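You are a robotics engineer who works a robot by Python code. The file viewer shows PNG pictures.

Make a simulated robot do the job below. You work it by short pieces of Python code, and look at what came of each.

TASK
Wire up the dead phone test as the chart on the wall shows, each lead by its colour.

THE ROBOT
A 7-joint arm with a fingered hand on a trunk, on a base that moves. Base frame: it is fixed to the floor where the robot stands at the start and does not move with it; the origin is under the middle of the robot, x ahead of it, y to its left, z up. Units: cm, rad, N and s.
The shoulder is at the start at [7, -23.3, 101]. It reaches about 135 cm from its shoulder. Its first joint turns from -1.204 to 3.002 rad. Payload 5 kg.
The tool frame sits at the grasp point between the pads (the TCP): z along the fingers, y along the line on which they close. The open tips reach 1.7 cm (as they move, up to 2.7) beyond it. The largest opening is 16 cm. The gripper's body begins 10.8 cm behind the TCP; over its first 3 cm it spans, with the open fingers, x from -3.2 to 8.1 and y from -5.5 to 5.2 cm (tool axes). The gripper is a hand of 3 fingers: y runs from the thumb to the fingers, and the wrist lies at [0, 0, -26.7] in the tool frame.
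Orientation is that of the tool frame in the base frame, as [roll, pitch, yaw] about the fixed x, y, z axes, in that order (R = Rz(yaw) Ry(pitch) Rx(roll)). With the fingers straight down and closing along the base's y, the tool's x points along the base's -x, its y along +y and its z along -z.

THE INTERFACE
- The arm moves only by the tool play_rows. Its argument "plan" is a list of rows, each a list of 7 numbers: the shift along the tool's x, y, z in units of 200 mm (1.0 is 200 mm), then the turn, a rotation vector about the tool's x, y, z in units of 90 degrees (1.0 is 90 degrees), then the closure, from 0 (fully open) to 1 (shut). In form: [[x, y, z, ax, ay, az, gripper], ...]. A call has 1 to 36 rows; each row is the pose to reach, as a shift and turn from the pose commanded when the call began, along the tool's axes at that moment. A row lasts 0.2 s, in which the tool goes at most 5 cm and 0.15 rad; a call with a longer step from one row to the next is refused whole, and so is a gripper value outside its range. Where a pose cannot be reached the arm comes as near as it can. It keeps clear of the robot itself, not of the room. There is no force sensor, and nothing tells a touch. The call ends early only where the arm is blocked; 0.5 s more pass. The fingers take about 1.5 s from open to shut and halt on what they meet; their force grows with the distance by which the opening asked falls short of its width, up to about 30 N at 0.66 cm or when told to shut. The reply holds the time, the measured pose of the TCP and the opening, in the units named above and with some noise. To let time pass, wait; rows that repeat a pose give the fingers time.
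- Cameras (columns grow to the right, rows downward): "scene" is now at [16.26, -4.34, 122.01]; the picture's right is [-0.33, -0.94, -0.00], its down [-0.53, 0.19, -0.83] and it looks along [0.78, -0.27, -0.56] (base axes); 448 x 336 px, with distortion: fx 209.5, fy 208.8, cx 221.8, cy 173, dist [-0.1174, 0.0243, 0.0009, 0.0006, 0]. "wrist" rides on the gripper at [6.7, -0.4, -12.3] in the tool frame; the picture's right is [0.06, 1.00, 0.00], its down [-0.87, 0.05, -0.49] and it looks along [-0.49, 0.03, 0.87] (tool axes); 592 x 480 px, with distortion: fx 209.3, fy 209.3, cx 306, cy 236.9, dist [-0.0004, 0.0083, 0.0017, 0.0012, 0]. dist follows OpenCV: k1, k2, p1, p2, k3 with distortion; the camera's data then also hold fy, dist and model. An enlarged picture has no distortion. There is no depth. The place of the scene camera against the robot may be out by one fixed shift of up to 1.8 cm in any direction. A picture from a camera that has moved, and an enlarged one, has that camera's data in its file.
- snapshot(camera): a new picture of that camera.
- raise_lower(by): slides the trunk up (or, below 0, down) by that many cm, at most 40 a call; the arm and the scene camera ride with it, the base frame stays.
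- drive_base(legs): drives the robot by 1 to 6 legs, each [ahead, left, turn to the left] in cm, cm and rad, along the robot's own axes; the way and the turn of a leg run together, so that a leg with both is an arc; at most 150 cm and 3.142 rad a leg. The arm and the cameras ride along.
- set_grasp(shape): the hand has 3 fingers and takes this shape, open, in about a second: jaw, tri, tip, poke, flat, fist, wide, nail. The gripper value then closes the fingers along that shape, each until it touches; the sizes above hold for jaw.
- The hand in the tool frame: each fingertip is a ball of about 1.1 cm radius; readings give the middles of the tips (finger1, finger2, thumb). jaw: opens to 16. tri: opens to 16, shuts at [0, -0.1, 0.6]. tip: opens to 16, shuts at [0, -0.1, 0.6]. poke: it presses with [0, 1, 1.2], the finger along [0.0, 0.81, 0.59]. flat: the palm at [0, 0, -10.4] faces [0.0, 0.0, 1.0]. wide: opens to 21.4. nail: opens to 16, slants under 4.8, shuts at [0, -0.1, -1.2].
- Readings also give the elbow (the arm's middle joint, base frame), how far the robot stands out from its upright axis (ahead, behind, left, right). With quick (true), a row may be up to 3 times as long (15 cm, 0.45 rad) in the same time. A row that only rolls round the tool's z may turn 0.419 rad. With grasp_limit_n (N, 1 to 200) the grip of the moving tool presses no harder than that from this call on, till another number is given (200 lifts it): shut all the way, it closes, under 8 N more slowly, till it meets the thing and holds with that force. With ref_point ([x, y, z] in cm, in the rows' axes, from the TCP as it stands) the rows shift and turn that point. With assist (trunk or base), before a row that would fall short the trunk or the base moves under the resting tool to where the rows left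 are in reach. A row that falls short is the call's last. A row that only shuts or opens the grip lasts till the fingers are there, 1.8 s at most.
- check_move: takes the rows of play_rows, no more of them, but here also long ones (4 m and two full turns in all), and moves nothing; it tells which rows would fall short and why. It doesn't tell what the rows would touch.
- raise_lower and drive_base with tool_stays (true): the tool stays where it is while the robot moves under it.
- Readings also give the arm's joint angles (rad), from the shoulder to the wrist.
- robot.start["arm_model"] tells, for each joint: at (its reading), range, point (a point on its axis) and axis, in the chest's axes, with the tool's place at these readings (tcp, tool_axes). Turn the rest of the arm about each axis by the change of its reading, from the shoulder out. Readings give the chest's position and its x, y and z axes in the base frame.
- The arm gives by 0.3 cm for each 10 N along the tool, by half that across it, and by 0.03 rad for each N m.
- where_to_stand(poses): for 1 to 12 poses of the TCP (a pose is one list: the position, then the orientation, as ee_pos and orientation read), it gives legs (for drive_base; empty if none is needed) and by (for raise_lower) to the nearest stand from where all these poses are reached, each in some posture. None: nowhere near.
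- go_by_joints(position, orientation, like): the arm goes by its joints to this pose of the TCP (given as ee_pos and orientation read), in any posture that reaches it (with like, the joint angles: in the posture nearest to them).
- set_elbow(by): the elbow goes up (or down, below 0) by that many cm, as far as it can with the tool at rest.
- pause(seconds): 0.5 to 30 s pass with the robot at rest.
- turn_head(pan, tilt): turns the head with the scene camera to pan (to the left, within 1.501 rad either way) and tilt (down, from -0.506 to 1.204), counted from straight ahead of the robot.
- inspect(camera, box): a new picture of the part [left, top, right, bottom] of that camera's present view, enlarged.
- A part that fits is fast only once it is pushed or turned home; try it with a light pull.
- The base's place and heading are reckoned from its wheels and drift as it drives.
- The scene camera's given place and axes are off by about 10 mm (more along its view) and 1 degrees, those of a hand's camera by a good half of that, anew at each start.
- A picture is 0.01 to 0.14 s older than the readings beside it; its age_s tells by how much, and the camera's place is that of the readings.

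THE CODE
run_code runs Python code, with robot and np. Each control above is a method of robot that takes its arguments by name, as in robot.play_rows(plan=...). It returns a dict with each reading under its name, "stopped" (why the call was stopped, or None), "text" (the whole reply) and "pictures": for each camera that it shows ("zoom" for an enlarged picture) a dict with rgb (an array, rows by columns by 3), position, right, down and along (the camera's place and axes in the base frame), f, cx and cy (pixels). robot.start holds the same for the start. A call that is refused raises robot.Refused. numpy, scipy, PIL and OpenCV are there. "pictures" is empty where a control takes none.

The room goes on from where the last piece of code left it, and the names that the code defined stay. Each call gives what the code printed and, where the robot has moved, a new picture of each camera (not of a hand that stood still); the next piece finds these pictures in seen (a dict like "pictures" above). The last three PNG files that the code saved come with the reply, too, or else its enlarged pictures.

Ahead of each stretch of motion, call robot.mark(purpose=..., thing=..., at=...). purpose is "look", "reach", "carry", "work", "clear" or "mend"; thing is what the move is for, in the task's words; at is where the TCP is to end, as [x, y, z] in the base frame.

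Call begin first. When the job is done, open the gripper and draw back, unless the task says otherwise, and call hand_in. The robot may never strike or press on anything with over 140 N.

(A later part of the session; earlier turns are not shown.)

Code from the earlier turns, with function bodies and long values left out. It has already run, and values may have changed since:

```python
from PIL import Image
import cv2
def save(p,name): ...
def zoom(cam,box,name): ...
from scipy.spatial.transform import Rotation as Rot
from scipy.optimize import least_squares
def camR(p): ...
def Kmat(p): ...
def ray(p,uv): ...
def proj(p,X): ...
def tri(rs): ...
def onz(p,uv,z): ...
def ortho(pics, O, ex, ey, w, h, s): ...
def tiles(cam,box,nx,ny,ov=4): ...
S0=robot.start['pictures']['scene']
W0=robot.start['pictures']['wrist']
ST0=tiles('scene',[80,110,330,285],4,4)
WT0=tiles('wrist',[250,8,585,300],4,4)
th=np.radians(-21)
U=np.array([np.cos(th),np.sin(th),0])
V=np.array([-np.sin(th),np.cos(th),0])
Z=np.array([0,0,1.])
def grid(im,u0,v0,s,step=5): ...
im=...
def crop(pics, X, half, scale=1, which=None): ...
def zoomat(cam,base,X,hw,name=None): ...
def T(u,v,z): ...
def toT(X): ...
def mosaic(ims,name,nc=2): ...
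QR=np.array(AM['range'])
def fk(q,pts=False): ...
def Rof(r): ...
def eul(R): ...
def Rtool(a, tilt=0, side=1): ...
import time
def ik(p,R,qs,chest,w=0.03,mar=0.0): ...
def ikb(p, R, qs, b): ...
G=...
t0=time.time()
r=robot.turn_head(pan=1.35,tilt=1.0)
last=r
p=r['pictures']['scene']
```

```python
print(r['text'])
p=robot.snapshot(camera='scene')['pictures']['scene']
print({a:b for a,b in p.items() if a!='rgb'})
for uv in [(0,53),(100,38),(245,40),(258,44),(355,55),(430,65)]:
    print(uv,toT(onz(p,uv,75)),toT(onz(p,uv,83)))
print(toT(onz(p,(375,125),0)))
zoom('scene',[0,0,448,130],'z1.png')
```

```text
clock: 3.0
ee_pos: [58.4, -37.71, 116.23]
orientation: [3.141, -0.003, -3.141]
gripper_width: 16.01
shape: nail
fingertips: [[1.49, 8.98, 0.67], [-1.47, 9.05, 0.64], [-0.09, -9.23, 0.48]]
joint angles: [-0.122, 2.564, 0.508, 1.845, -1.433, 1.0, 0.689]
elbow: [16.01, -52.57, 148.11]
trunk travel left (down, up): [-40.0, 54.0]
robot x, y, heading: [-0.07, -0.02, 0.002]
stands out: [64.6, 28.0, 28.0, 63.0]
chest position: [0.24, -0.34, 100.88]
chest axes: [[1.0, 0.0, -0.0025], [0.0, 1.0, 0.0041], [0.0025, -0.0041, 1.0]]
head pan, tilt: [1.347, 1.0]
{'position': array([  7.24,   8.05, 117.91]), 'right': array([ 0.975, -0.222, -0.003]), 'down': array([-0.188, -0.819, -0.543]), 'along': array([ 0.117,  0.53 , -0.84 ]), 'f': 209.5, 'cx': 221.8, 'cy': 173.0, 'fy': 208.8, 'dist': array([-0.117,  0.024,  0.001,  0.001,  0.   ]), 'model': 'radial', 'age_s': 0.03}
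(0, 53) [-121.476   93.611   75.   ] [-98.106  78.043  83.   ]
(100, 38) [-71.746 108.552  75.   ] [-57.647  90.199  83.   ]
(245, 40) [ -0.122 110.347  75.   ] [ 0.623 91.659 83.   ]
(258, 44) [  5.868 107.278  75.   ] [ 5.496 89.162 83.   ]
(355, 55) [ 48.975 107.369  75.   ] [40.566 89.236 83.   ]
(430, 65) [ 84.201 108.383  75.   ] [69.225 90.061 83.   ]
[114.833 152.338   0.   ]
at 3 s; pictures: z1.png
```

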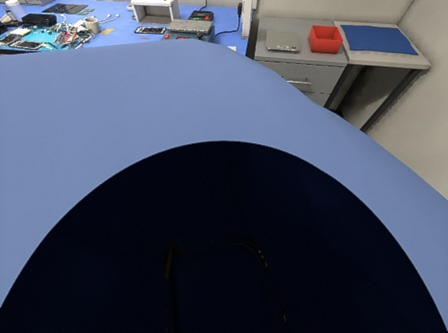

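```python
robot.mark(purpose='reach',thing='stand for the leads and sockets',at=[59.9,2.3,116.2])
r=robot.drive_base(legs=[[1.5,40,0]]); print(r['text'],r['stopped'])
r=robot.turn_head(pan=-0.85,tilt=0.5); last=r; print(r['text'])
```

```text
clock: 5.8
ee_pos: [59.97, 1.86, 116.13]
orientation: [3.139, -0.003, -3.138]
gripper_width: 16.02
shape: nail
fingertips: [[1.46, 8.95, 0.61], [-1.52, 9.01, 0.59], [-0.09, -9.23, 0.48]]
joint angles: [-0.122, 2.564, 0.508, 1.845, -1.433, 1.0, 0.689]
elbow: [17.49, -13.22, 148.37]
trunk travel left (down, up): [-40.0, 54.0]
robot x, y, heading: [1.16, 39.26, 0.005]
stands out: [64.6, 28.0, 28.0, 62.9]
chest position: [1.74, 38.98, 100.88]
chest axes: [[1.0, 0.0031, -0.0025], [-0.0031, 1.0, 0.0037], [0.0025, -0.0037, 1.0]]
head pan, tilt: [1.347, 1.0] None
clock: 8.3
ee_pos: [59.89, 1.58, 116.17]
orientation: [3.139, -0.003, -3.138]
gripper_width: 16.02
shape: nail
fingertips: [[1.46, 8.95, 0.61], [-1.52, 9.01, 0.59], [-0.09, -9.23, 0.48]]
joint angles: [-0.122, 2.564, 0.508, 1.845, -1.433, 1.0, 0.689]
elbow: [17.52, -13.03, 147.99]
trunk travel left (down, up): [-40.0, 54.0]
robot x, y, heading: [1.16, 39.22, 0.005]
stands out: [64.6, 28.0, 28.0, 63.0]
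chest position: [1.73, 38.91, 100.85]
chest axes: [[1.0, 0.0029, -0.0025], [-0.0029, 1.0, 0.0042], [0.0026, -0.0042, 1.0]]
head pan, tilt: [-0.85, 0.499]
at 8 s; pictures: scene, wrist
```

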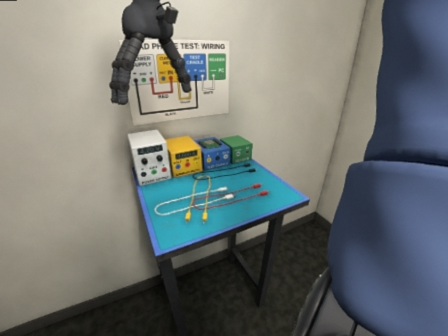

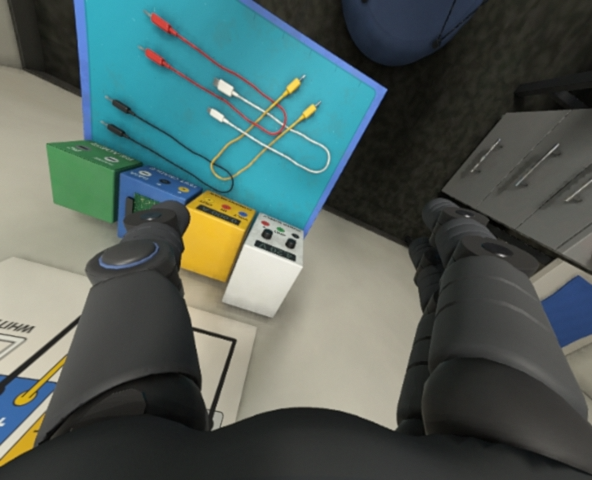

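```python
S1=seen['scene']; W1=seen['wrist']
print({a:b for a,b in W1.items() if a!='rgb'})
for i in range(3):
    s=robot.snapshot(camera='wrist'); print(s['pictures']['wrist']['position'],s['pictures']['wrist']['along'],s.keys())
ST1=tiles('scene',[122,125,312,258],3,3)
WT1=tiles('wrist',[40,5,390,290],4,4)
for nm,TT in (('z1.png',ST1),('z2.png',WT1)):
    im=ortho(TT,U*85+V*35+Z*83.0,-V,-U,65,50,15)
    Image.fromarray(grid(im,85,35,15)).save(nm)
ims=[ortho(TT,T(71.3,33,97),-V,-Z,52,16,20) for TT in (ST0,ST1,WT1,WT0)]
mosaic(ims,'z3.png',1)
```

```text
{'position': array([ 53.22,   1.17, 128.49]), 'right': array([-0.066,  0.998,  0.003]), 'down': array([0.869, 0.056, 0.491]), 'along': array([ 0.49 ,  0.035, -0.871]), 'f': 209.3, 'cx': 306.0, 'cy': 236.9, 'fy': 209.3, 'dist': array([-0.   ,  0.008,  0.002,  0.001,  0.   ]), 'model': 'radial', 'age_s': 0.043}
[ 53.22   1.17 128.49] [ 0.49   0.035 -0.871] dict_keys(['stopped', 'text', 'taken', 'pictures'])
[ 53.22   1.17 128.49] [ 0.49   0.035 -0.871] dict_keys(['stopped', 'text', 'taken', 'pictures'])
[ 53.22   1.17 128.49] [ 0.49   0.035 -0.871] dict_keys(['stopped', 'text', 'taken', 'pictures'])
at 8 s; pictures: z1.png, z2.png, z3.png
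```

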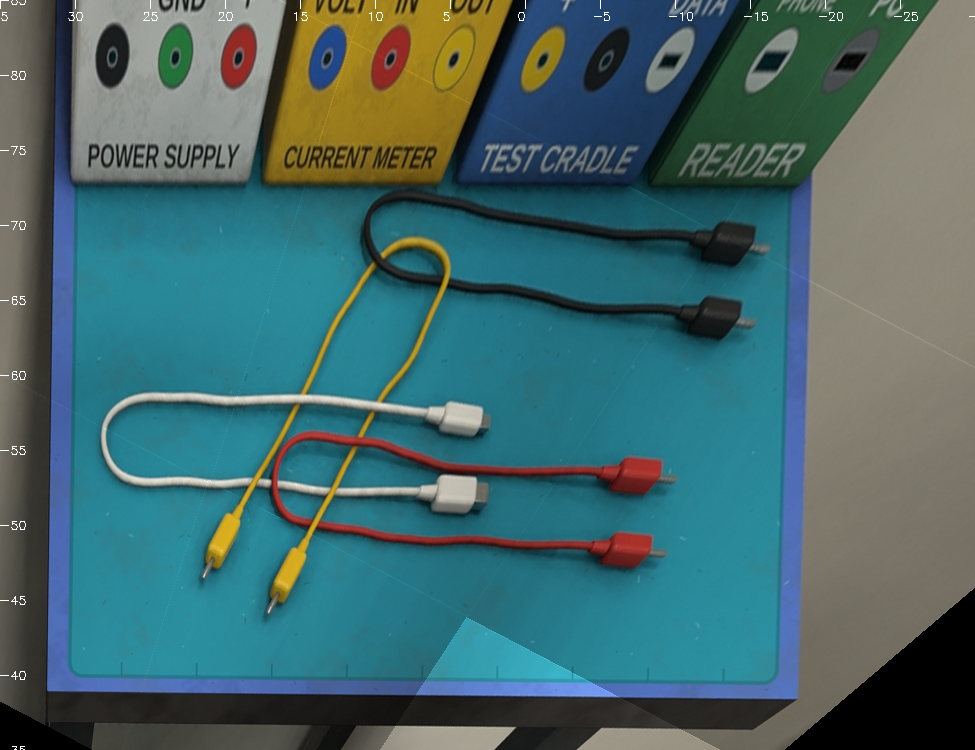

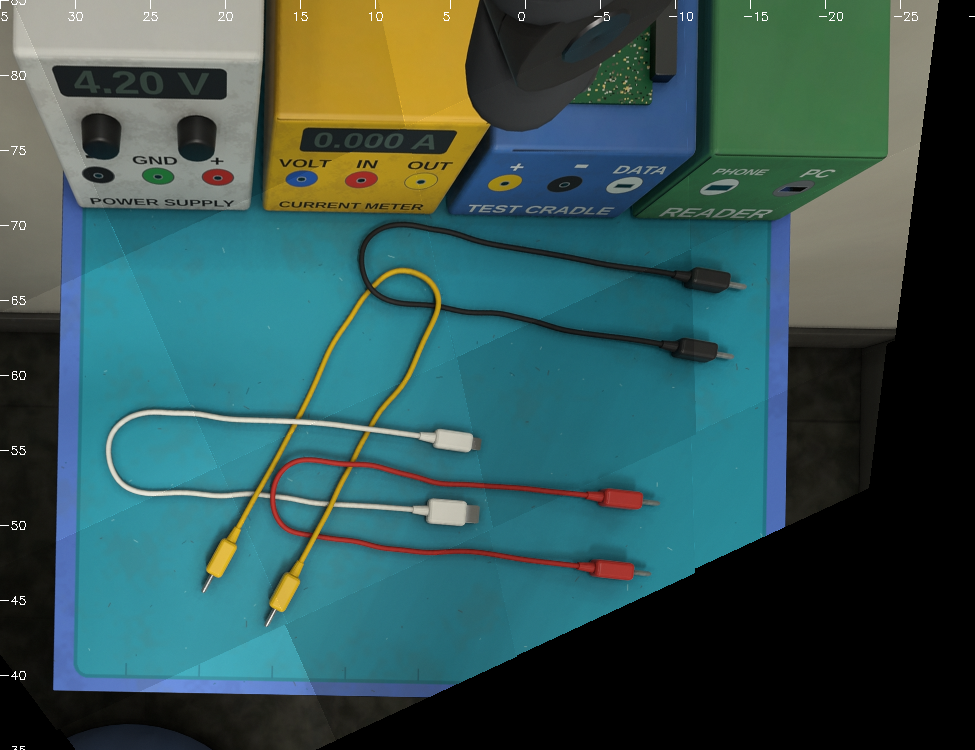

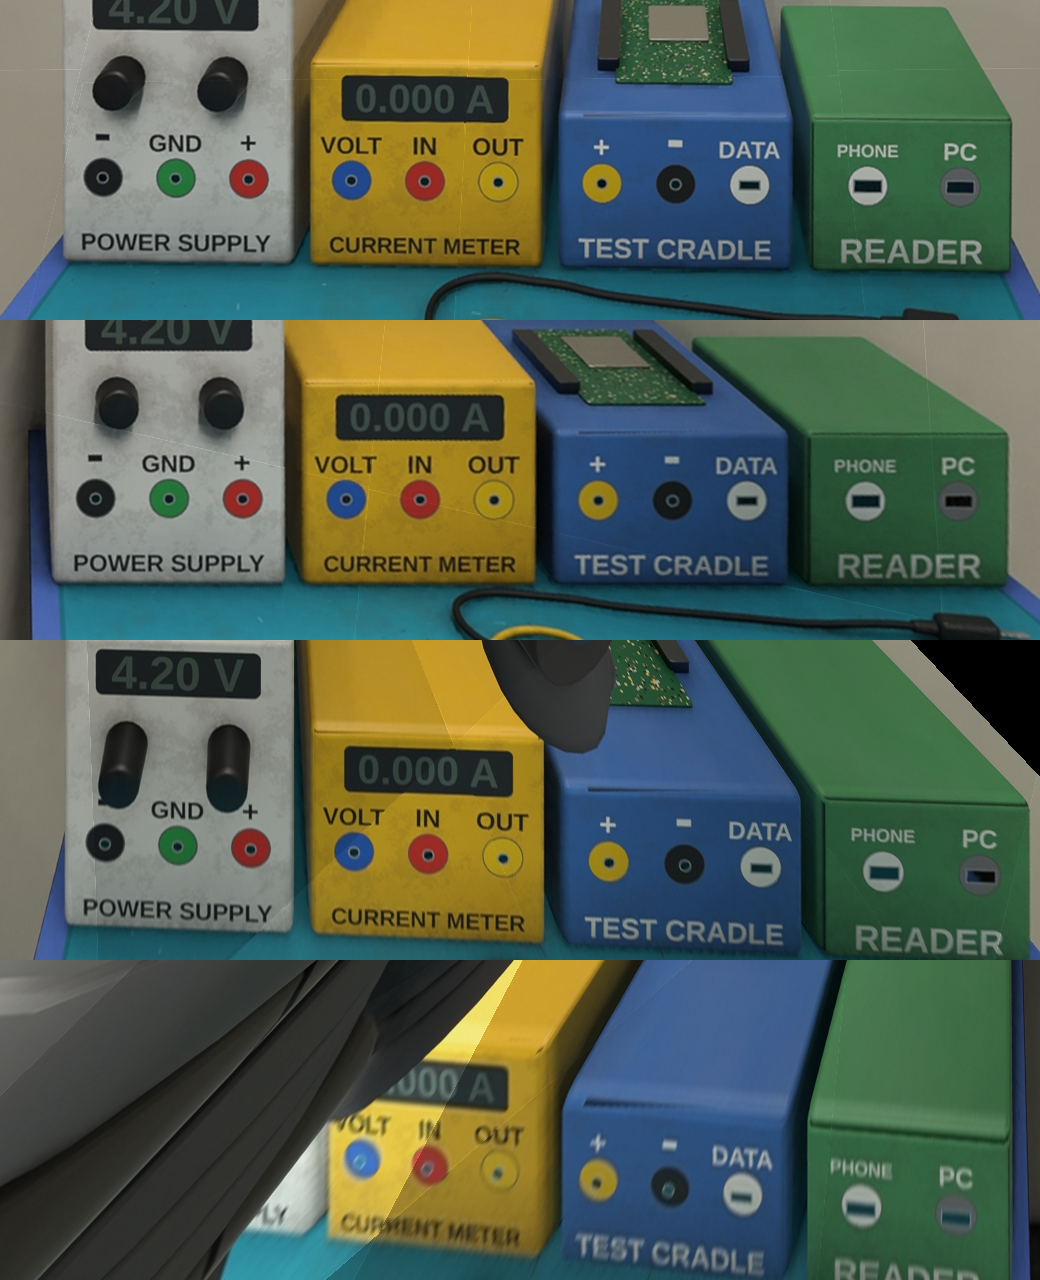

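```python
from scipy.sparse import lil_matrix
VIEWS={}
def addview(name,tl,cam,stand=1):
    VIEWS[name]=dict(tiles=tl,cam=cam,stand=stand,pos=np.array(tl[0]['position'],float),R=Rot.from_matrix(camR(tl[0])).as_matrix(),d=np.zeros(6))
    return name
CAL={'wrist':np.zeros(6),'scene':np.zeros(6),'stand0':np.zeros(3)}
def campose(vw,cal=None,d=None):
    cal=cal or CAL; c=cal[vw['cam']]+(vw['d'] if d is None else d)
    R=vw['R']@Rot.from_rotvec(c[3:]).as_matrix(); p=vw['pos']+vw['R']@c[:3]
    if vw['stand']==0:
        s=cal['stand0']; Rz=Rot.from_euler('z',s[2]).as_matrix(); R=Rz@R; p=Rz@p+np.array([s[0],s[1],0])
    return p,R
def ctiles(name):
    vw=VIEWS[name]; p,R=campose(vw)
    return [dict(t,position=p,right=R[:,0],down=R[:,1],along=R[:,2]) for t in vw['tiles']]
addview('S0',ST0,'scene',0);addview('W0',WT0,'wrist',0);addview('S1',ST1,'scene');addview('W1',WT1,'wrist')
def nobs(name,X):
    p,R=campose(VIEWS[name]); c=R.T@(X-p); return c[:2]/c[2]
def best_patch(name,X,ex,ey,h,s):
    tl=ctiles(name); b=crop(tl,X,0)
    if b[0]<3: return None
    order=sorted(tl,key=lambda t:min(*proj(t,X),*(np.array(t['rgb'].shape[1::-1])-proj(t,X))))[-4:]
    return ortho(order,X-ex*h-ey*h,ex,ey,2*h+1/s+1e-6,2*h+1/s+1e-6,s)
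def prep(im):
    g=im.astype(np.float32); g=cv2.GaussianBlur(g,(0,0),0.8)
    return g-cv2.GaussianBlur(g,(0,0),8)
def match(tpl,name,X,ex,ey,h,srch,s):
    im=best_patch(name,X,ex,ey,h+srch,s)
    if im is None: return None
    m=cv2.matchTemplate(prep(im),prep(tpl),cv2.TM_CCOEFF_NORMED); _,sc,_,(i,j)=cv2.minMaxLoc(m)
    if i==0 or j==0 or i==m.shape[1]-1 or j==m.shape[0]-1: return None
    di=0.5*(m[j,i-1]-m[j,i+1])/(m[j,i-1]-2*m[j,i]+m[j,i+1]); dj=0.5*(m[j-1,i]-m[j+1,i])/(m[j-1,i]-2*m[j,i]+m[j+1,i])
    return X+ex*((i+di)/s-srch)+ey*((j+dj)/s-srch),sc
# hand-picked seeds
PTS={};OBS={}
sock={'PS-':[(103,177),(95,178),(105,203),None],'GND':[(175,178),(169,178),(178,206),None],'PS+':[(248,179),(242,179),(251,209),None],
'VOLT':[(351,180),(346,179),(353,212),None],'IN':[(424,181),(420,179),(428,215),None],'OUT':[(498,182),(494,180),(502,218),(497,211)],
'C+':[(601,184),(598,180),(608,222),(597,220)],'C-':[(675,184),(672,181),(684,225),(669,227)],'DATA':[(749,185),(746,181),(761,228),(742,235)],
'PHONE':[(867,186),(865,181),(883,232),(861,248)],'PC':[(960,187),(958,181),(979,236),(955,256)]}
for k,l in sock.items():
    for nm,ij in zip(('S0','S1','W1','W0'),l):
        if ij: X=T(71.3,33-ij[0]/20,97-ij[1]/20); OBS[(nm,k)]=nobs(nm,X); PTS.setdefault(k,X)
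mat={'cNL':[(51,692),(47,691),(53,689),(67,681)],'cNR':[(793,704),(797,698),None,None],
'Y1t':[(198,583),(202,580),(204,591),(209,585)],'Y2t':[(264,618),(267,615),(266,626),(271,620)],'Rft':[(664,490),(677,479),(659,502),(662,499)],'Rnt':[(655,564),(667,553),(650,574),(654,569)],
'Bft':[(754,264),(769,248),(746,287),(749,283)],'Bnt':[(740,338),(756,323),(735,356),(737,353)],'xYW':[(297,408),(301,399),(298,422),(307,417)],'xYW2':[(375,413),(378,405),(373,428),(379,425)]}
for k,l in mat.items():
    for nm,ij,zz in zip(('S0','S1','W1','W0'),l,(83.2,83,83,83.2)):
        if ij: X=T(85-ij[1]/15,35-ij[0]/15,zz); OBS[(nm,k)]=nobs(nm,X); PTS.setdefault(k,X)
def BA(sig=0.0004,verbose=True,sv=(0.03,0.0015)):
    names=sorted({k for (_,k) in OBS if sum(1 for o in OBS if o[1]==k)>=2}); vn=list(VIEWS)
    pi={k:i for i,k in enumerate(names)}; vi={k:i for i,k in enumerate(vn)}
    ob=[(o,v) for o,v in OBS.items() if o[1] in pi]
    ov=np.array([vi[o[0]] for o,_ in ob]); op=np.array([pi[o[1]] for o,_ in ob]); xy=np.array([v for _,v in ob])
    nv=len(vn); n0=15+6*nv
    x0=np.r_[CAL['wrist'],CAL['scene'],CAL['stand0'],np.concatenate([VIEWS[v]['d'] for v in vn]),np.concatenate([PTS[k] for k in names])]
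    ps=np.r_[[0.4]*3,[0.007]*3,[1.0]*3,[0.012]*3,[0.6,0.6,0.01],np.concatenate([np.r_[[sv[0]]*3,[sv[1]]*3]*(2.5 if VIEWS[v]['stand']==0 else 1) for v in vn])]
    def res(x):
        cal={'wrist':x[:6],'scene':x[6:12],'stand0':x[12:15]}
        PR=[campose(VIEWS[v],cal,x[15+6*i:21+6*i]) for i,v in enumerate(vn)]
        P=np.array([a for a,_ in PR])[ov];R=np.array([b for _,b in PR])[ov]
        c=np.einsum('nij,ni->nj',R,x[n0:].reshape(-1,3)[op]-P)
        return (c[:,:2]/c[:,2:]-xy), c[:,2]
    x=x0.copy()
    for it in range(8):
        e,dep=res(x); sg=np.sqrt(sig**2+(0.012/dep)**2)*(1+(xy**2).sum(1))**0.5
        en=np.linalg.norm(e,axis=1)/sg; w=1/np.sqrt(1+(en/2.5)**2) if it>1 else np.ones(len(e))
        ww=np.repeat(w/sg,2); J=np.zeros((2*len(e),len(x)))
        for j in range(15):
            dx=x.copy();dx[j]+=1e-5;J[:,j]=(res(dx)[0]-e).ravel()/1e-5
        for j in range(6):
            dx=x.copy();dx[15+j:n0:6]+=1e-5;D=(res(dx)[0]-e)/1e-5
            for a in (0,1): J[2*np.arange(len(e))+a,15+6*ov+j]=D[:,a]
        for j in range(3):
            dx=x.copy();dx[n0+j::3]+=1e-5;D=(res(dx)[0]-e)/1e-5
            for a in (0,1): J[2*np.arange(len(e))+a,n0+3*op+j]=D[:,a]
        J*=ww[:,None]; H=J.T@J; g=J.T@(e.ravel()*ww)
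        H[np.arange(n0),np.arange(n0)]+=1/ps**2; g[:n0]+=x[:n0]/ps**2
        H[np.arange(n0,len(x)),np.arange(n0,len(x))]+=1e-2
        x=x-np.linalg.solve(H,g)
    CAL.update(wrist=x[:6].copy(),scene=x[6:12].copy(),stand0=x[12:15].copy())
    for i,v in enumerate(vn): VIEWS[v]['d']=x[15+6*i:21+6*i].copy()
    for k,i in pi.items(): PTS[k]=x[n0+3*i:n0+3*i+3].copy()
    C=np.sqrt(np.diag(np.linalg.inv(H)))
    global PSIG; PSIG={k:C[n0+3*i:n0+3*i+3] for k,i in pi.items()}
    if verbose:
        print('wrist',CAL['wrist'][:3],CAL['wrist'][3:]*1000,'+-',C[:3],C[3:6]*1000);print('scene',CAL['scene'][:3],CAL['scene'][3:]*1000,CAL['stand0'])
        print('nobs',len(e),'median',np.median(en).round(2),'bad',(en>5).sum())
    return {o:a for (o,_),a in zip(ob,en)}
E=BA(0.001)
for k in PTS: print(k,toT(PTS[k]),PSIG[k])
```

```text
wrist [0.107 0.125 0.001] [-1.485 -1.528 -0.476] +- [0.335 0.353 0.35 ] [5.134 3.552 4.516]
scene [-0.3    0.105  1.02 ] [-11.822   5.702   1.339] [-0.154  0.162  0.001]
nobs 77 median 0.44 bad 0
PS- [71.506 27.884 86.84 ] [0.534 0.399 0.539]
GND [71.397 24.217 86.877] [0.526 0.407 0.535]
PS+ [71.34  20.577 86.845] [0.519 0.417 0.532]
VOLT [71.271 15.475 86.835] [0.511 0.435 0.528]
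IN [71.174 11.805 86.86 ] [0.506 0.45  0.525]
OUT [71.12   8.171 86.84 ] [0.498 0.462 0.517]
C+ [71.032  3.026 86.814] [0.495 0.486 0.515]
C- [70.964 -0.635 86.812] [0.494 0.505 0.514]
DATA [70.883 -4.304 86.819] [0.495 0.524 0.514]
PHONE [ 70.77  -10.13   86.817] [0.497 0.557 0.515]
PC [ 70.679 -14.643  86.825] [0.5   0.584 0.516]
cNL [39.064 31.733 82.314] [0.369 0.313 0.548]
cNR [ 38.133 -17.67   82.293] [0.418 0.536 0.597]
Y1t [45.751 21.574 82.856] [0.382 0.334 0.539]
Y2t [43.427 17.358 82.894] [0.372 0.34  0.537]
Rft [51.626 -8.864 83.027] [0.42  0.486 0.533]
Rnt [46.891 -8.302 82.978] [0.406 0.47  0.534]
Bft [ 66.064 -14.686  83.073] [0.485 0.569 0.538]
Bnt [ 61.387 -13.878  83.081] [0.463 0.547 0.536]
xYW [57.1   15.136 82.821] [0.43  0.385 0.538]
xYW2 [56.613 10.18  82.944] [0.426 0.403 0.535]
at 8 s; pictures: none, as the robot has not moved
```

```python
from scipy.spatial.transform import Slerp
from scipy.interpolate import CubicSpline, PchipInterpolator
GR=0.0
def pose(r=None):
    r=r or last; return np.array(r['ee_pos'],float),Rof(r)
def rows_for(wps,g=None,vmax=3.5,wmax=0.12,gfrac=(0,1),nmin=2,ease=True):
    # wps: list of (p,R) in base frame; path through them from the measured pose
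    p0,R0=pose(); P=[p0]+[np.asarray(w[0],float) for w in wps]; Rs=[R0]+[w[1] for w in wps]
    seg=[max(np.linalg.norm(P[i+1]-P[i])/vmax,Rot.from_matrix(Rs[i].T@Rs[i+1]).magnitude()/wmax,1e-3) for i in range(len(wps))]
    t=np.r_[0,np.cumsum(seg)]; sp=PchipInterpolator(t,np.array(P)); sl=Slerp(t,Rot.from_matrix(np.array(Rs)))
    n=max(nmin,int(np.ceil(t[-1]))+(2 if ease and t[-1]>2 else 0))
    while True:
        s=np.arange(1,n+1)/n
        if ease and n>3:
            vel=np.minimum(1,np.minimum(np.arange(n)+0.8,n-np.arange(n)-0.2)/2.2); s=np.cumsum(vel)/vel.sum()
        tt=np.clip(s*t[-1],0,t[-1]); pp=sp(tt); RR=sl(tt)
        dp=np.linalg.norm(np.diff(np.vstack([p0,pp]),axis=0),axis=1)
        allR=Rot.from_matrix(np.concatenate([R0[None],RR.as_matrix()])); da=(allR[:-1].inv()*allR[1:]).magnitude()
        if dp.max()<min(4.9,vmax*1.35) and da.max()<min(0.147,wmax*1.25): break
        n+=1
    g1=GR if g is None else g; rows=[]
    for k in range(n):
        f=np.clip(((k+1)/n-gfrac[0])/(gfrac[1]-gfrac[0]),0,1)
        rows.append(list(R0.T@(pp[k]-p0)/20)+list(Rot.from_matrix(R0.T@RR[k].as_matrix()).as_rotvec()/(np.pi/2))+[float(GR+(g1-GR)*f)])
    return [[float(x) for x in row] for row in rows]
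def ang(R):
    x=R[:,0]; y=R[:,1]; d=np.cross(y,Z); d/=np.linalg.norm(d)
    return np.degrees([np.arctan2(d@V,d@U),np.arctan2(R[:,2]@d,-R[2,2]),np.arcsin(y[2])])
def show(r=None):
    r=r or last; p,R=pose(r)
    print('t',r['clock'],'TCP',toT(p),'a,tilt,roll',ang(R),'w',r['gripper_width'],'stop',r['stopped']); print('  tips',r['fingertips'],'q',r['joint angles'],'chest',r['chest position'])
def play(rows,**kw):
    global last,GR
    r=robot.play_rows(plan=rows,**kw); last=r; GR=rows[-1][6]; show(r); return r
def go(wps,g=None,check=True,kw={},**k):
    rows=rows_for(wps,g,**k)
    if check:
        c=robot.check_move(plan=rows)
        print(len(rows),'rows;',c['text'][:300])
    return rows
pw=T(59,5,103)
rows=go([(pw,Rtool(-33,12))],g=0.83)
robot.mark(purpose='reach',thing='black lead, far plug',at=pw.tolist())
r=play(rows); print(r['text']); print(r['pictures'].keys())
```

```text
11 rows; every row is in reach
fingertips at the last pose, as now bent (base frame): [[63.3, -9.9, 102.3], [65.0, -12.2, 102.9], [49.4, -21.7, 102.7]]
t 11.7 TCP [ 58.899   5.171 103.24 ] a,tilt,roll [-32.935  12.032  -0.201] w 2.84 stop None
  tips [[1.48, 2.42, -1.23], [-1.45, 2.35, -1.23], [0.0, -2.65, -1.29]] q [0.047, 2.395, 0.155, 2.068, -1.274, 0.585, 1.611] chest [1.71, 38.81, 100.8]
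clock: 11.7
ee_pos: [56.84, -16.28, 103.24]
orientation: [-3.138, 0.21, 2.201]
gripper_width: 2.84
shape: nail
fingertips: [[1.48, 2.42, -1.23], [-1.45, 2.35, -1.23], [0.0, -2.65, -1.29]]
joint angles: [0.047, 2.395, 0.155, 2.068, -1.274, 0.585, 1.611]
elbow: [10.32, -21.92, 142.71]
joints allow a turn about the tool's z of: [1.396, -4.538]
trunk travel left (down, up): [-40.0, 54.0]
robot x, y, heading: [1.16, 39.22, 0.005]
stands out: [63.2, 28.0, 28.0, 71.7]
chest position: [1.71, 38.81, 100.8]
chest axes: [[1.0, 0.0029, -0.002], [-0.0029, 1.0, 0.0049], [0.002, -0.0049, 1.0]]
head pan, tilt: [-0.85, 0.499]
dict_keys([])
at 12 s; pictures: scene, wrist
```

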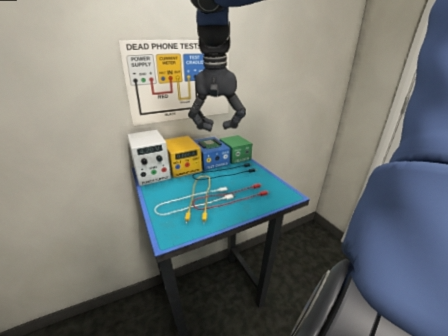

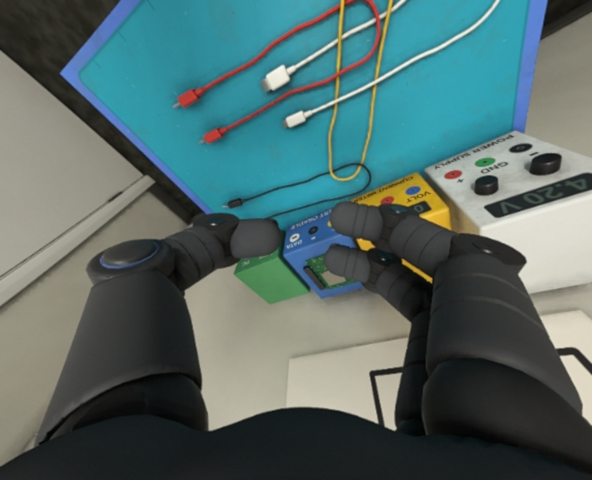

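```python
S2=seen['scene'];W2=seen['wrist']
zs=zoom('scene',[175,65,265,135],'z1.png')
zw=zoom('wrist',[180,170,460,330],'z2.png')
WT2=tiles('wrist',[150,4,588,240],5,3); addview('W2',WT2,'wrist')
ST2=tiles('scene',[122,125,312,258],3,3); addview('S2',ST2,'scene')
p,R=pose(); addview('tmp',[zs],'scene'); tl=ctiles('tmp'); del VIEWS['tmp']
im=ortho(tl,p+R@np.array([0,12,-14]),-R[:,1],R[:,2],24,17,36)
for y in range(-12,13): cv2.line(im,(int((12-y)*36),0),(int((12-y)*36),im.shape[0]),(255,0,0) if y==0 else (0,160,0),1) if y%2==0 else None
for z in range(-14,4,2): cv2.line(im,(0,int((z+14)*36)),(im.shape[1],int((z+14)*36)),(255,0,0) if z==0 else (0,160,0),1)
Image.fromarray(im).save('z3.png')
```

```text
at 12 s; pictures: z1.png, z2.png, z3.png
```

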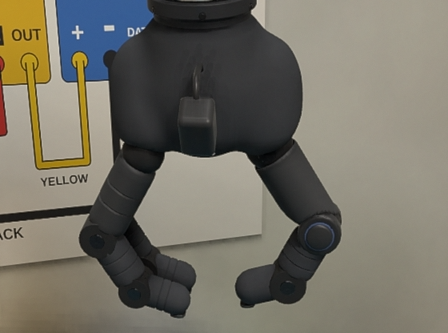

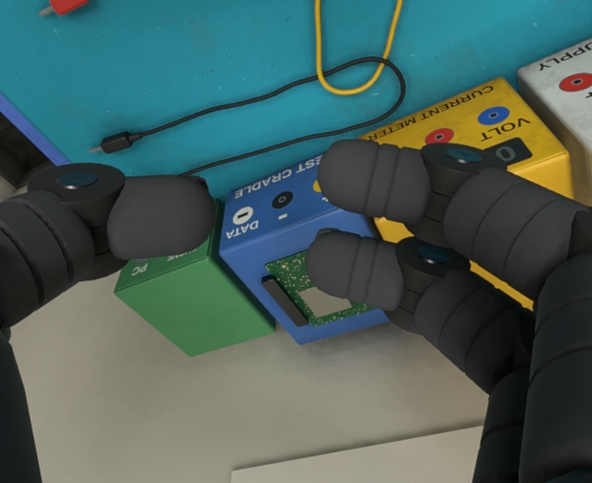

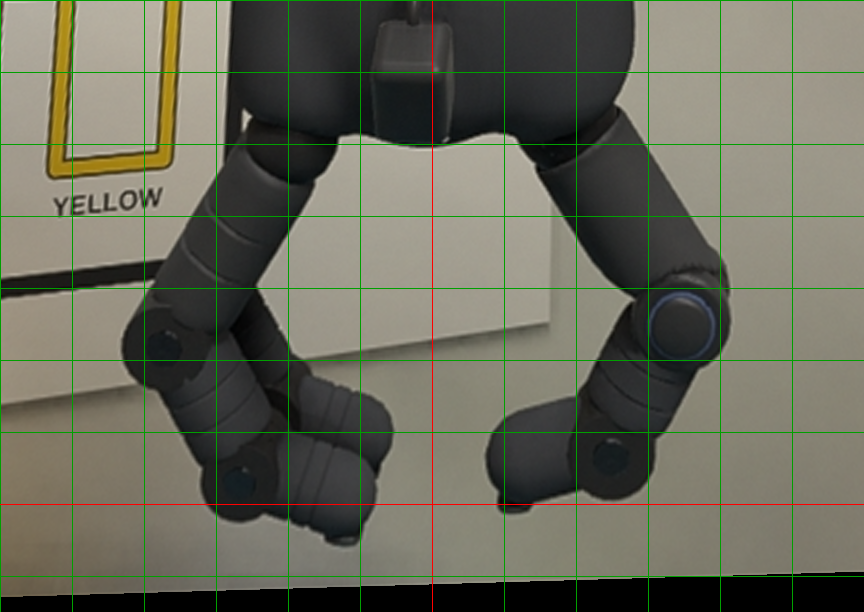

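```python
pw=T(60,-1,97)
robot.mark(purpose='reach',thing='black lead plug',at=pw.tolist())
last=robot.set_grasp(shape='tip'); GR=0.0; show()
rows=go([(pw,Rtool(-45,0))],g=0.85,vmax=1.8,wmax=0.06)
r=play(rows)
S3=robot.snapshot(camera='scene')['pictures']['scene'];W3=robot.snapshot(camera='wrist')['pictures']['wrist']
p,R=pose()
zs=zoomat('scene',S3,p+R@np.array([0,0,-6]),40,'z1.png')
zw=zoom('wrist',[150,130,480,400],'z2.png')
addview('tmp',[zs],'scene'); tl=ctiles('tmp'); del VIEWS['tmp']
im=ortho(tl,p+R@np.array([0,12,-14]),-R[:,1],R[:,2],24,17,36)
for y in range(-12,13,2): cv2.line(im,(int((12-y)*36),0),(int((12-y)*36),im.shape[0]),(255,0,0) if y==0 else (0,160,0),1)
for z in range(-14,4,2): cv2.line(im,(0,int((z+14)*36)),(im.shape[1],int((z+14)*36)),(255,0,0) if z==0 else (0,160,0),1)
Image.fromarray(im).save('z3.png')
```

```text
t 12.6 TCP [ 58.951   5.148 103.27 ] a,tilt,roll [-32.935  12.032  -0.201] w 15.11 stop None
  tips [[1.45, 8.64, 0.81], [-1.5, 8.54, 0.69], [0.04, -9.04, 0.5]] q [0.047, 2.395, 0.155, 2.066, -1.274, 0.586, 1.609] chest [1.72, 38.81, 100.8]
7 rows; every row is in reach
fingertips at the last pose, as now bent (base frame): [[63.1, -17.4, 96.4], [64.3, -20.1, 96.4], [47.2, -26.1, 96.4]]
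t 14.6 TCP [60.024 -0.942 96.94 ] a,tilt,roll [-44.924   0.      0.492] w 5.55 stop None
  tips [[1.44, 3.23, 0.69], [-1.53, 3.13, 0.68], [-0.04, -4.64, 0.5]] q [0.024, 2.3, 0.002, 1.951, -1.269, 0.674, 1.635] chest [1.62, 38.73, 100.73]
at 15 s; pictures: scene, wrist, z1.png, z2.png, z3.png
```

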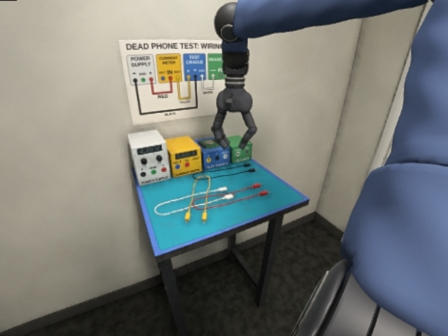

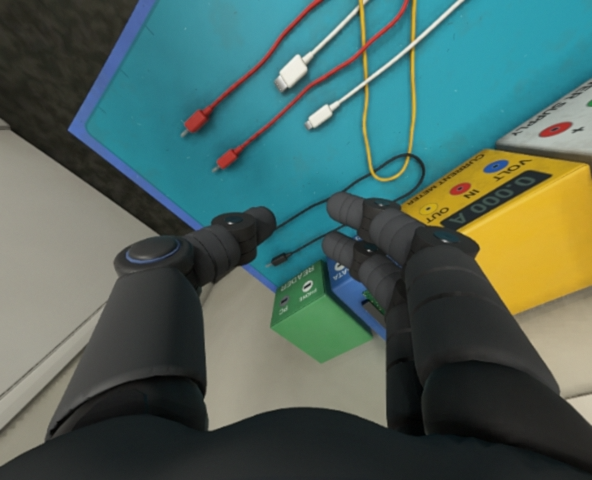

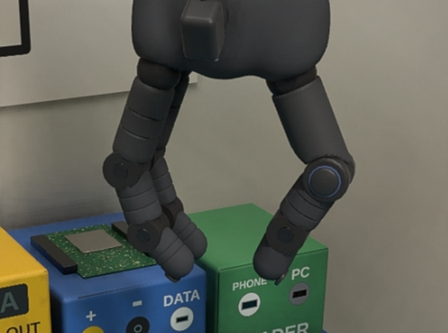

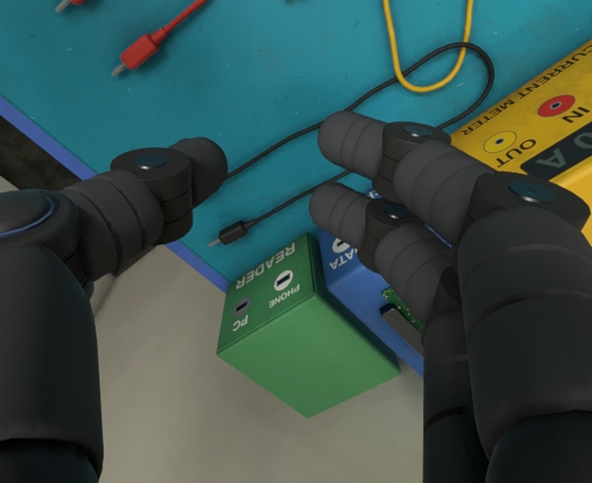

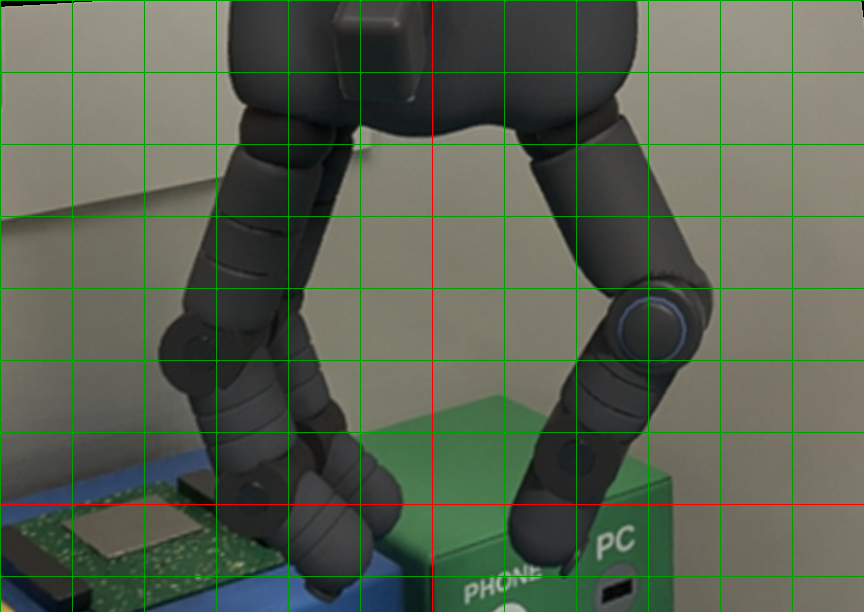

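```python
s=robot.snapshot(camera='scene'); print(s['text']); S3=s['pictures']['scene'];W3=robot.snapshot(camera='wrist')['pictures']['wrist']
print(robot.check_move(plan=[[0,0,0,0,0,0,GR]])['text'])
p,R=pose()
zs=zoomat('scene',S3,p+R@np.array([0,0,-5]),37,'z1.png')
zw=zoom('wrist',[150,130,480,400],'z2.png')
```

```text
taken
every row is in reach
fingertips at the last pose, as now bent (base frame): [[57.1, -20.0, 96.2], [58.3, -22.8, 96.2], [52.8, -23.6, 96.4]]
at 15 s; pictures: scene, wrist, z1.png, z2.png
```

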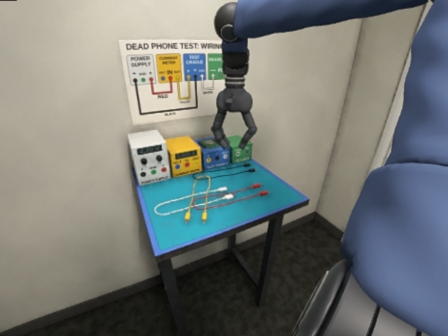

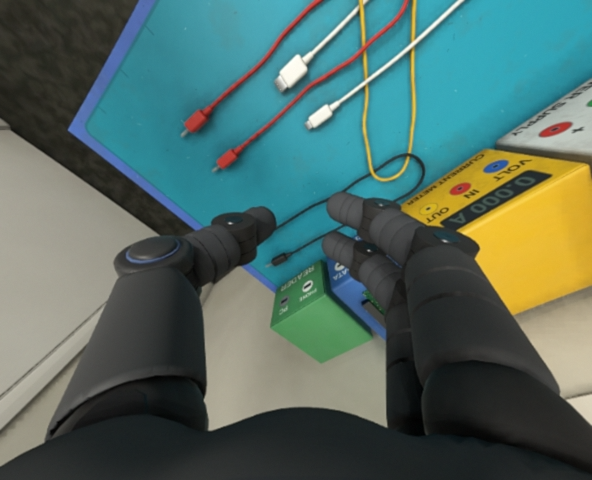

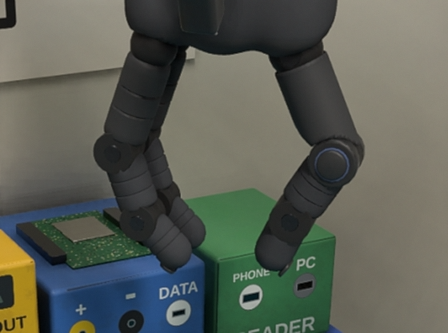

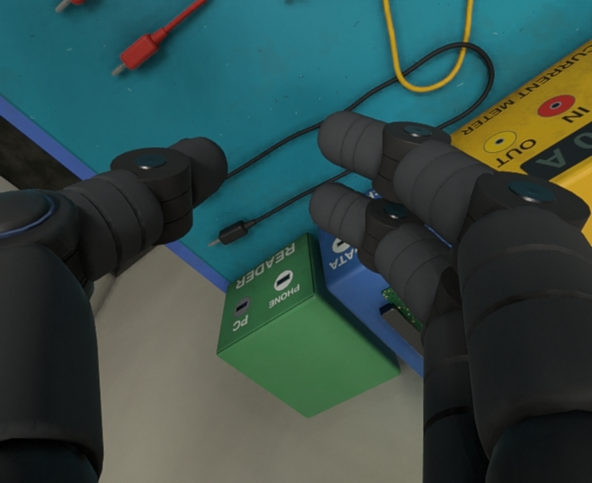

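```python
def fitface():
    P=np.array([PTS[k] for k in sock]); c=P.mean(0); d=np.linalg.svd((P-c)[:,:2])[2][0]; d=d*np.sign(d[1])
    return np.arctan2(-d[0],d[1])
th=fitface(); U=np.array([np.cos(th),np.sin(th),0]); V=np.array([-np.sin(th),np.cos(th),0]); print(np.degrees(th))
WT3=tiles('wrist',[130,4,588,340],5,4); addview('W3',WT3,'wrist')
UF=np.mean([toT(PTS[k])[0] for k in sock]); ZT=82.3; print(UF)
FEAT={}
def addfeats(ref,O,ex,ey,w,h,s,mask,pre,hh,n,mind,q=0.02):
    im=ortho(ctiles(ref),O,ex,ey,w,h,s); g=cv2.cvtColor(im,cv2.COLOR_RGB2GRAY)
    m=mask(im)
    c=cv2.goodFeaturesToTrack(cv2.GaussianBlur(g,(0,0),1.2),n,q,mind*s,mask=m,blockSize=7)
    for i,(x,y) in enumerate(c[:,0]):
        X=O+ex*x/s+ey*y/s; k=f'{pre}{i}'
        tp=best_patch(ref,X,ex,ey,hh,s)
        if tp is None: continue
        FEAT[k]=dict(tpl=tp,ex=ex,ey=ey,h=hh,s=s); PTS[k]=X; OBS[(ref,k)]=nobs(ref,X); cv2.circle(im,(int(x),int(y)),6,(255,0,255),1)
    return im
def fmask(im):
    m=np.zeros(im.shape[:2],np.uint8); 
    for a,b in [(29.3,19.5),(17,6.8),(4.5,-5.5),(-9,-16)]:
        o=(toT(PTS['PS-'])[1]-27.88)
        m[int((91-89.2)*24):int((91-83.2)*24),int((33-a-o)*24):int((33-b-o)*24)]=255
    return m
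i1=addfeats('S0',T(UF,33,91),-V,-Z,52,9,24,fmask,'f',0.625,70,1.4)
def mmask(im):
    hsv=cv2.cvtColor(im,cv2.COLOR_RGB2HSV); m=((abs(hsv[...,0].astype(int)-94)<7)&(hsv[...,1]>70)&(hsv[...,2]>70)).astype(np.uint8)
    m=cv2.morphologyEx(m,cv2.MORPH_CLOSE,np.ones((4,4))); return cv2.erode(m,np.ones((37,37)))*255
i2=addfeats('W1',T(72,35,ZT),-V,-U,55,36,24,mmask,'m',0.5,70,1.5,0.01)
mosaic([i1],'z1.png',1); mosaic([i2],'z2.png',1)
def track(name,srch=0.5,thr=0.75,keys=None):
    n=0
    for k,f in FEAT.items():
        if keys and not keys(k): continue
        p,R=campose(VIEWS[name])
        if (R.T@(PTS[k]-p))[2]<3: continue
        m=match(f['tpl'],name,PTS[k],f['ex'],f['ey'],f['h'],srch,f['s'])
        if m and m[1]>(thr if k[0]=='f' else thr-0.15): OBS[(name,k)]=nobs(name,m[0]); n+=1
    return n
print([ (v,track(v)) for v in ('S1','W0','W1','W2','S2','W3','S0')])
E=BA()
```

```text
-22.078525078765683
70.95128653055235
[('S1', 100), ('W0', 85), ('W1', 114), ('W2', 71), ('S2', 100), ('W3', 57), ('S0', 107)]
wrist [-0.154  0.296 -0.211] [-3.747 -0.076 -1.374] +- [0.068 0.12  0.169] [1.598 2.019 2.771]
scene [-0.063  0.02   0.874] [-10.809   3.684   1.861] [-0.132 -0.163 -0.001]
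nobs 711 median 0.26 bad 10
at 15 s; pictures: z1.png, z2.png
```

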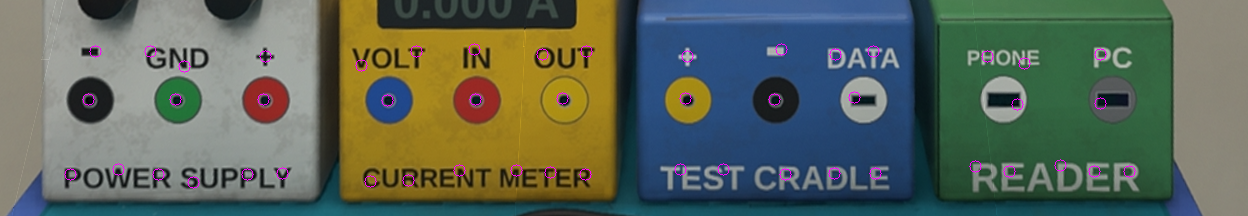

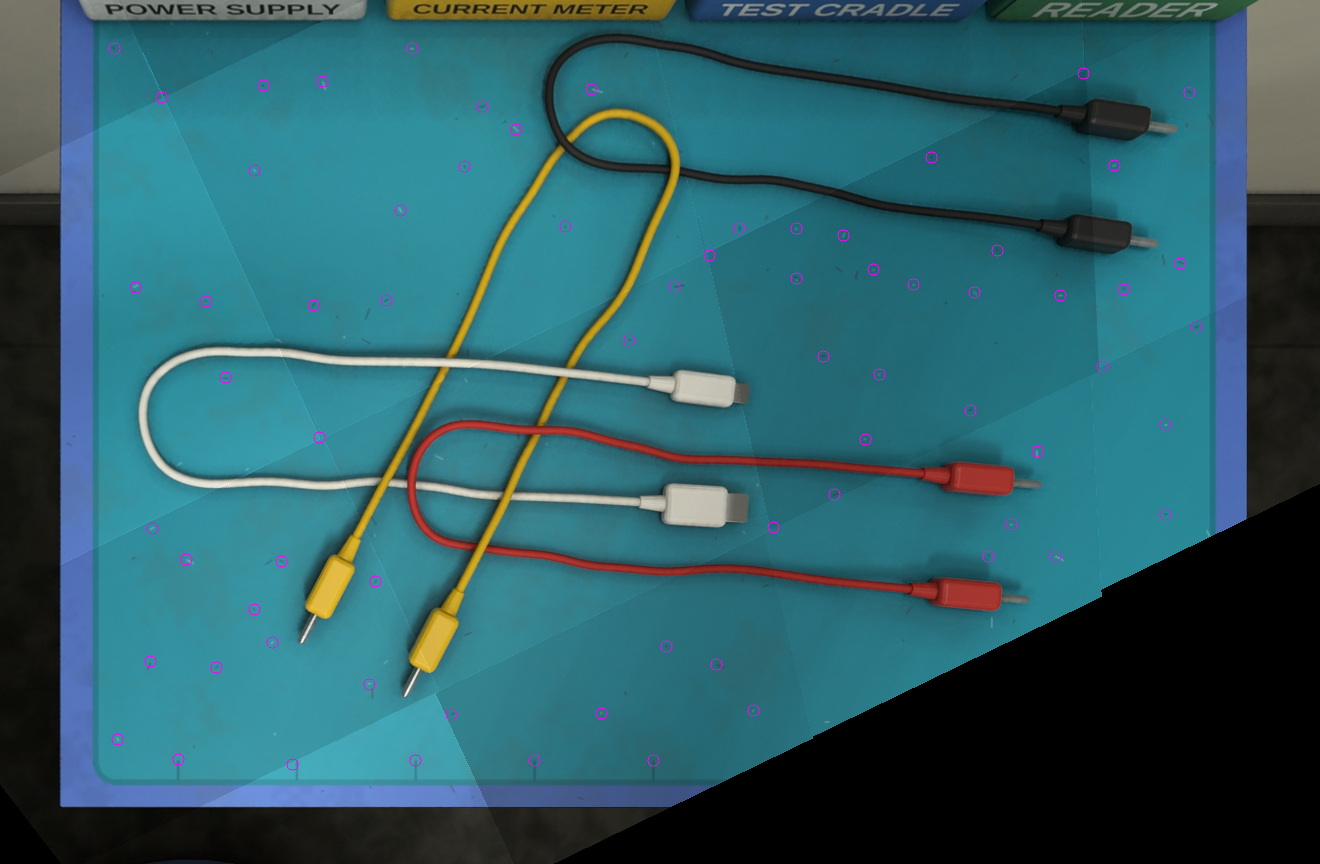

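```python
def clean(E,thr=4):
    for o,e in E.items():
        if e>thr: OBS.pop(o,None)
def cnt(k): return sum(1 for o in OBS if o[1]==k)
def planes():
    M=np.array([toT(PTS[k]) for k in FEAT if k[0]=='m' and cnt(k)>=4]); F=np.array([toT(PTS[k]) for k in FEAT if k[0]=='f' and cnt(k)>=4])
    def rob(A,b):
        s=least_squares(lambda c:A@c-b,np.linalg.lstsq(A,b,rcond=None)[0],loss='soft_l1',f_scale=0.03); return s.x,np.median(abs(s.fun))
    cm,e1=rob(np.c_[np.ones(len(M)),M[:,0]-60,M[:,1]],M[:,2]); cf,e2=rob(np.c_[np.ones(len(F)),F[:,1],F[:,2]-86.8],F[:,0])
    print('mat z',cm,e1,len(M),'face u',cf,e2,len(F)); return cm,cf
clean(E); E=BA(0.0003); cm,cf=planes()
for k in VIEWS: print(k,VIEWS[k]['d'][:3],VIEWS[k]['d'][3:]*1000)
for k in list(sock)+list(mat): print(k,toT(PTS[k]))
# plug wire model
def plugpts(dim):
    L,Wd,H,pl,pw,ph=dim  # body length,width,height; pin length,width,height
    return L,Wd,H,pl,pw,ph
def boxedges(s0,s1,w,h):
    c=np.array([[s,l,z] for s in (s0,s1) for l in (-w/2,w/2) for z in (-h/2,h/2)])
    return [(c[i],c[j]) for i in range(8) for j in range(i+1,8) if (c[i]!=c[j]).sum()==1]
def Rplug(a,pitch=0,roll=0):
    return Rot.from_euler('ZYX',[th+np.radians(a),-np.radians(pitch),np.radians(roll)]).as_matrix()
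def lookat(tl,X,half,n=440):
    # virtual camera looking at X, image up = world up
    pos=tl[0]['position']; al=(X-pos); d=np.linalg.norm(al); al/=d
    rt=np.cross(al,Z); rt/=np.linalg.norm(rt); dn=np.cross(al,rt)
    s=n/(2*half); order=sorted(tl,key=lambda t:min(*proj(t,X),*(np.array(t['rgb'].shape[1::-1])-proj(t,X))))[-4:]
    im=ortho(order,X-rt*half-dn*half,rt,dn,2*half+1e-6,2*half+1e-6,s)
    return dict(rgb=im,position=pos,right=rt,down=dn,along=al,f=s*d,cx=n/2,cy=n/2)
def drawplug(p,P,Rp,dim,col=(255,0,255),im=None):
    im=p['rgb'].copy() if im is None else im; L,Wd,H,pl,pw,ph=dim
    for a,b in boxedges(-L,0,Wd,H)+(boxedges(0,pl,pw,ph) if pw>0.5 else [(np.zeros(3),np.array([pl,0,0]))]):
        uv=proj(p,np.array([P+Rp@a,P+Rp@b]))*16; cv2.line(im,tuple(uv[0].astype(int)),tuple(uv[1].astype(int)),col,1,cv2.LINE_AA,4)
    return im
BAN=(2.5,1.2,1.35,1.3,0.33,0.33)
a=-98; tip=PTS['Bnt']; Rp=Rplug(a); P=tip-Rp[:,0]*1.3
LV=[lookat(ctiles(v),P-Rp[:,0]*0.8,3) for v in ('S0','W0','W1','S2')]
mosaic([drawplug(p,P,Rp,BAN) for p in LV],'z1.png')
ims=[ortho(ctiles('S1'),T(cf[0],34,101),-V,-Z,30,19,24),ortho(ctiles('W2'),T(cf[0],34,101),-V,-Z,30,19,24)]
mosaic(ims,'z2.png',1)
```

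```text
wrist [-0.143  0.301 -0.212] [-3.719 -0.074 -1.639] +- [0.066 0.117 0.165] [1.576 1.984 2.725]
scene [-0.06   0.024  0.868] [-10.76    3.512   1.647] [-0.12  -0.171 -0.001]
nobs 698 median 0.3 bad 0
mat z [82.289  0.001  0.001] 0.0046695134697216645 60 face u [71.433 -0.001 -0.002] 0.0073905922242119 49
S0 [-0.07   0.057 -0.035] [ 0.247 -2.087 -1.05 ]
W0 [-0.09   0.004  0.047] [-0.937  3.57  -1.088]
S1 [ 0.007 -0.003 -0.   ] [-0.133  0.171  0.159]
W1 [ 0.002 -0.003  0.004] [ 0.11  -0.842 -0.718]
W2 [ 0.065 -0.019  0.02 ] [1.029 0.169 1.368]
S2 [ 0.004 -0.006  0.006] [-0.075  0.217  0.035]
W3 [-0.054  0.023 -0.032] [-1.16   0.098 -0.551]
PS- [71.371 29.149 86.819]
GND [71.336 25.454 86.85 ]
PS+ [71.358 21.786 86.811]
VOLT [71.396 16.634 86.795]
IN [71.376 12.936 86.814]
OUT [71.392  9.273 86.793]
C+ [71.414  4.087 86.762]
C- [71.428  0.395 86.751]
DATA [71.427 -3.305 86.749]
PHONE [71.437 -9.183 86.744]
PC [ 71.438 -13.74   86.749]
cNL [38.595 32.346 82.258]
cNR [ 38.714 -17.434  82.146]
Y1t [45.555 22.215 82.878]
Y2t [43.254 17.995 82.758]
Rft [52.115 -8.304 82.901]
Rnt [47.337 -7.836 82.854]
Bft [ 66.799 -13.866  82.954]
Bnt [ 62.07  -13.17   82.979]
xYW [57.092 16.06  82.716]
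xYW2 [56.739 11.042 82.858]
at 15 s; pictures: z1.png, z2.png
```

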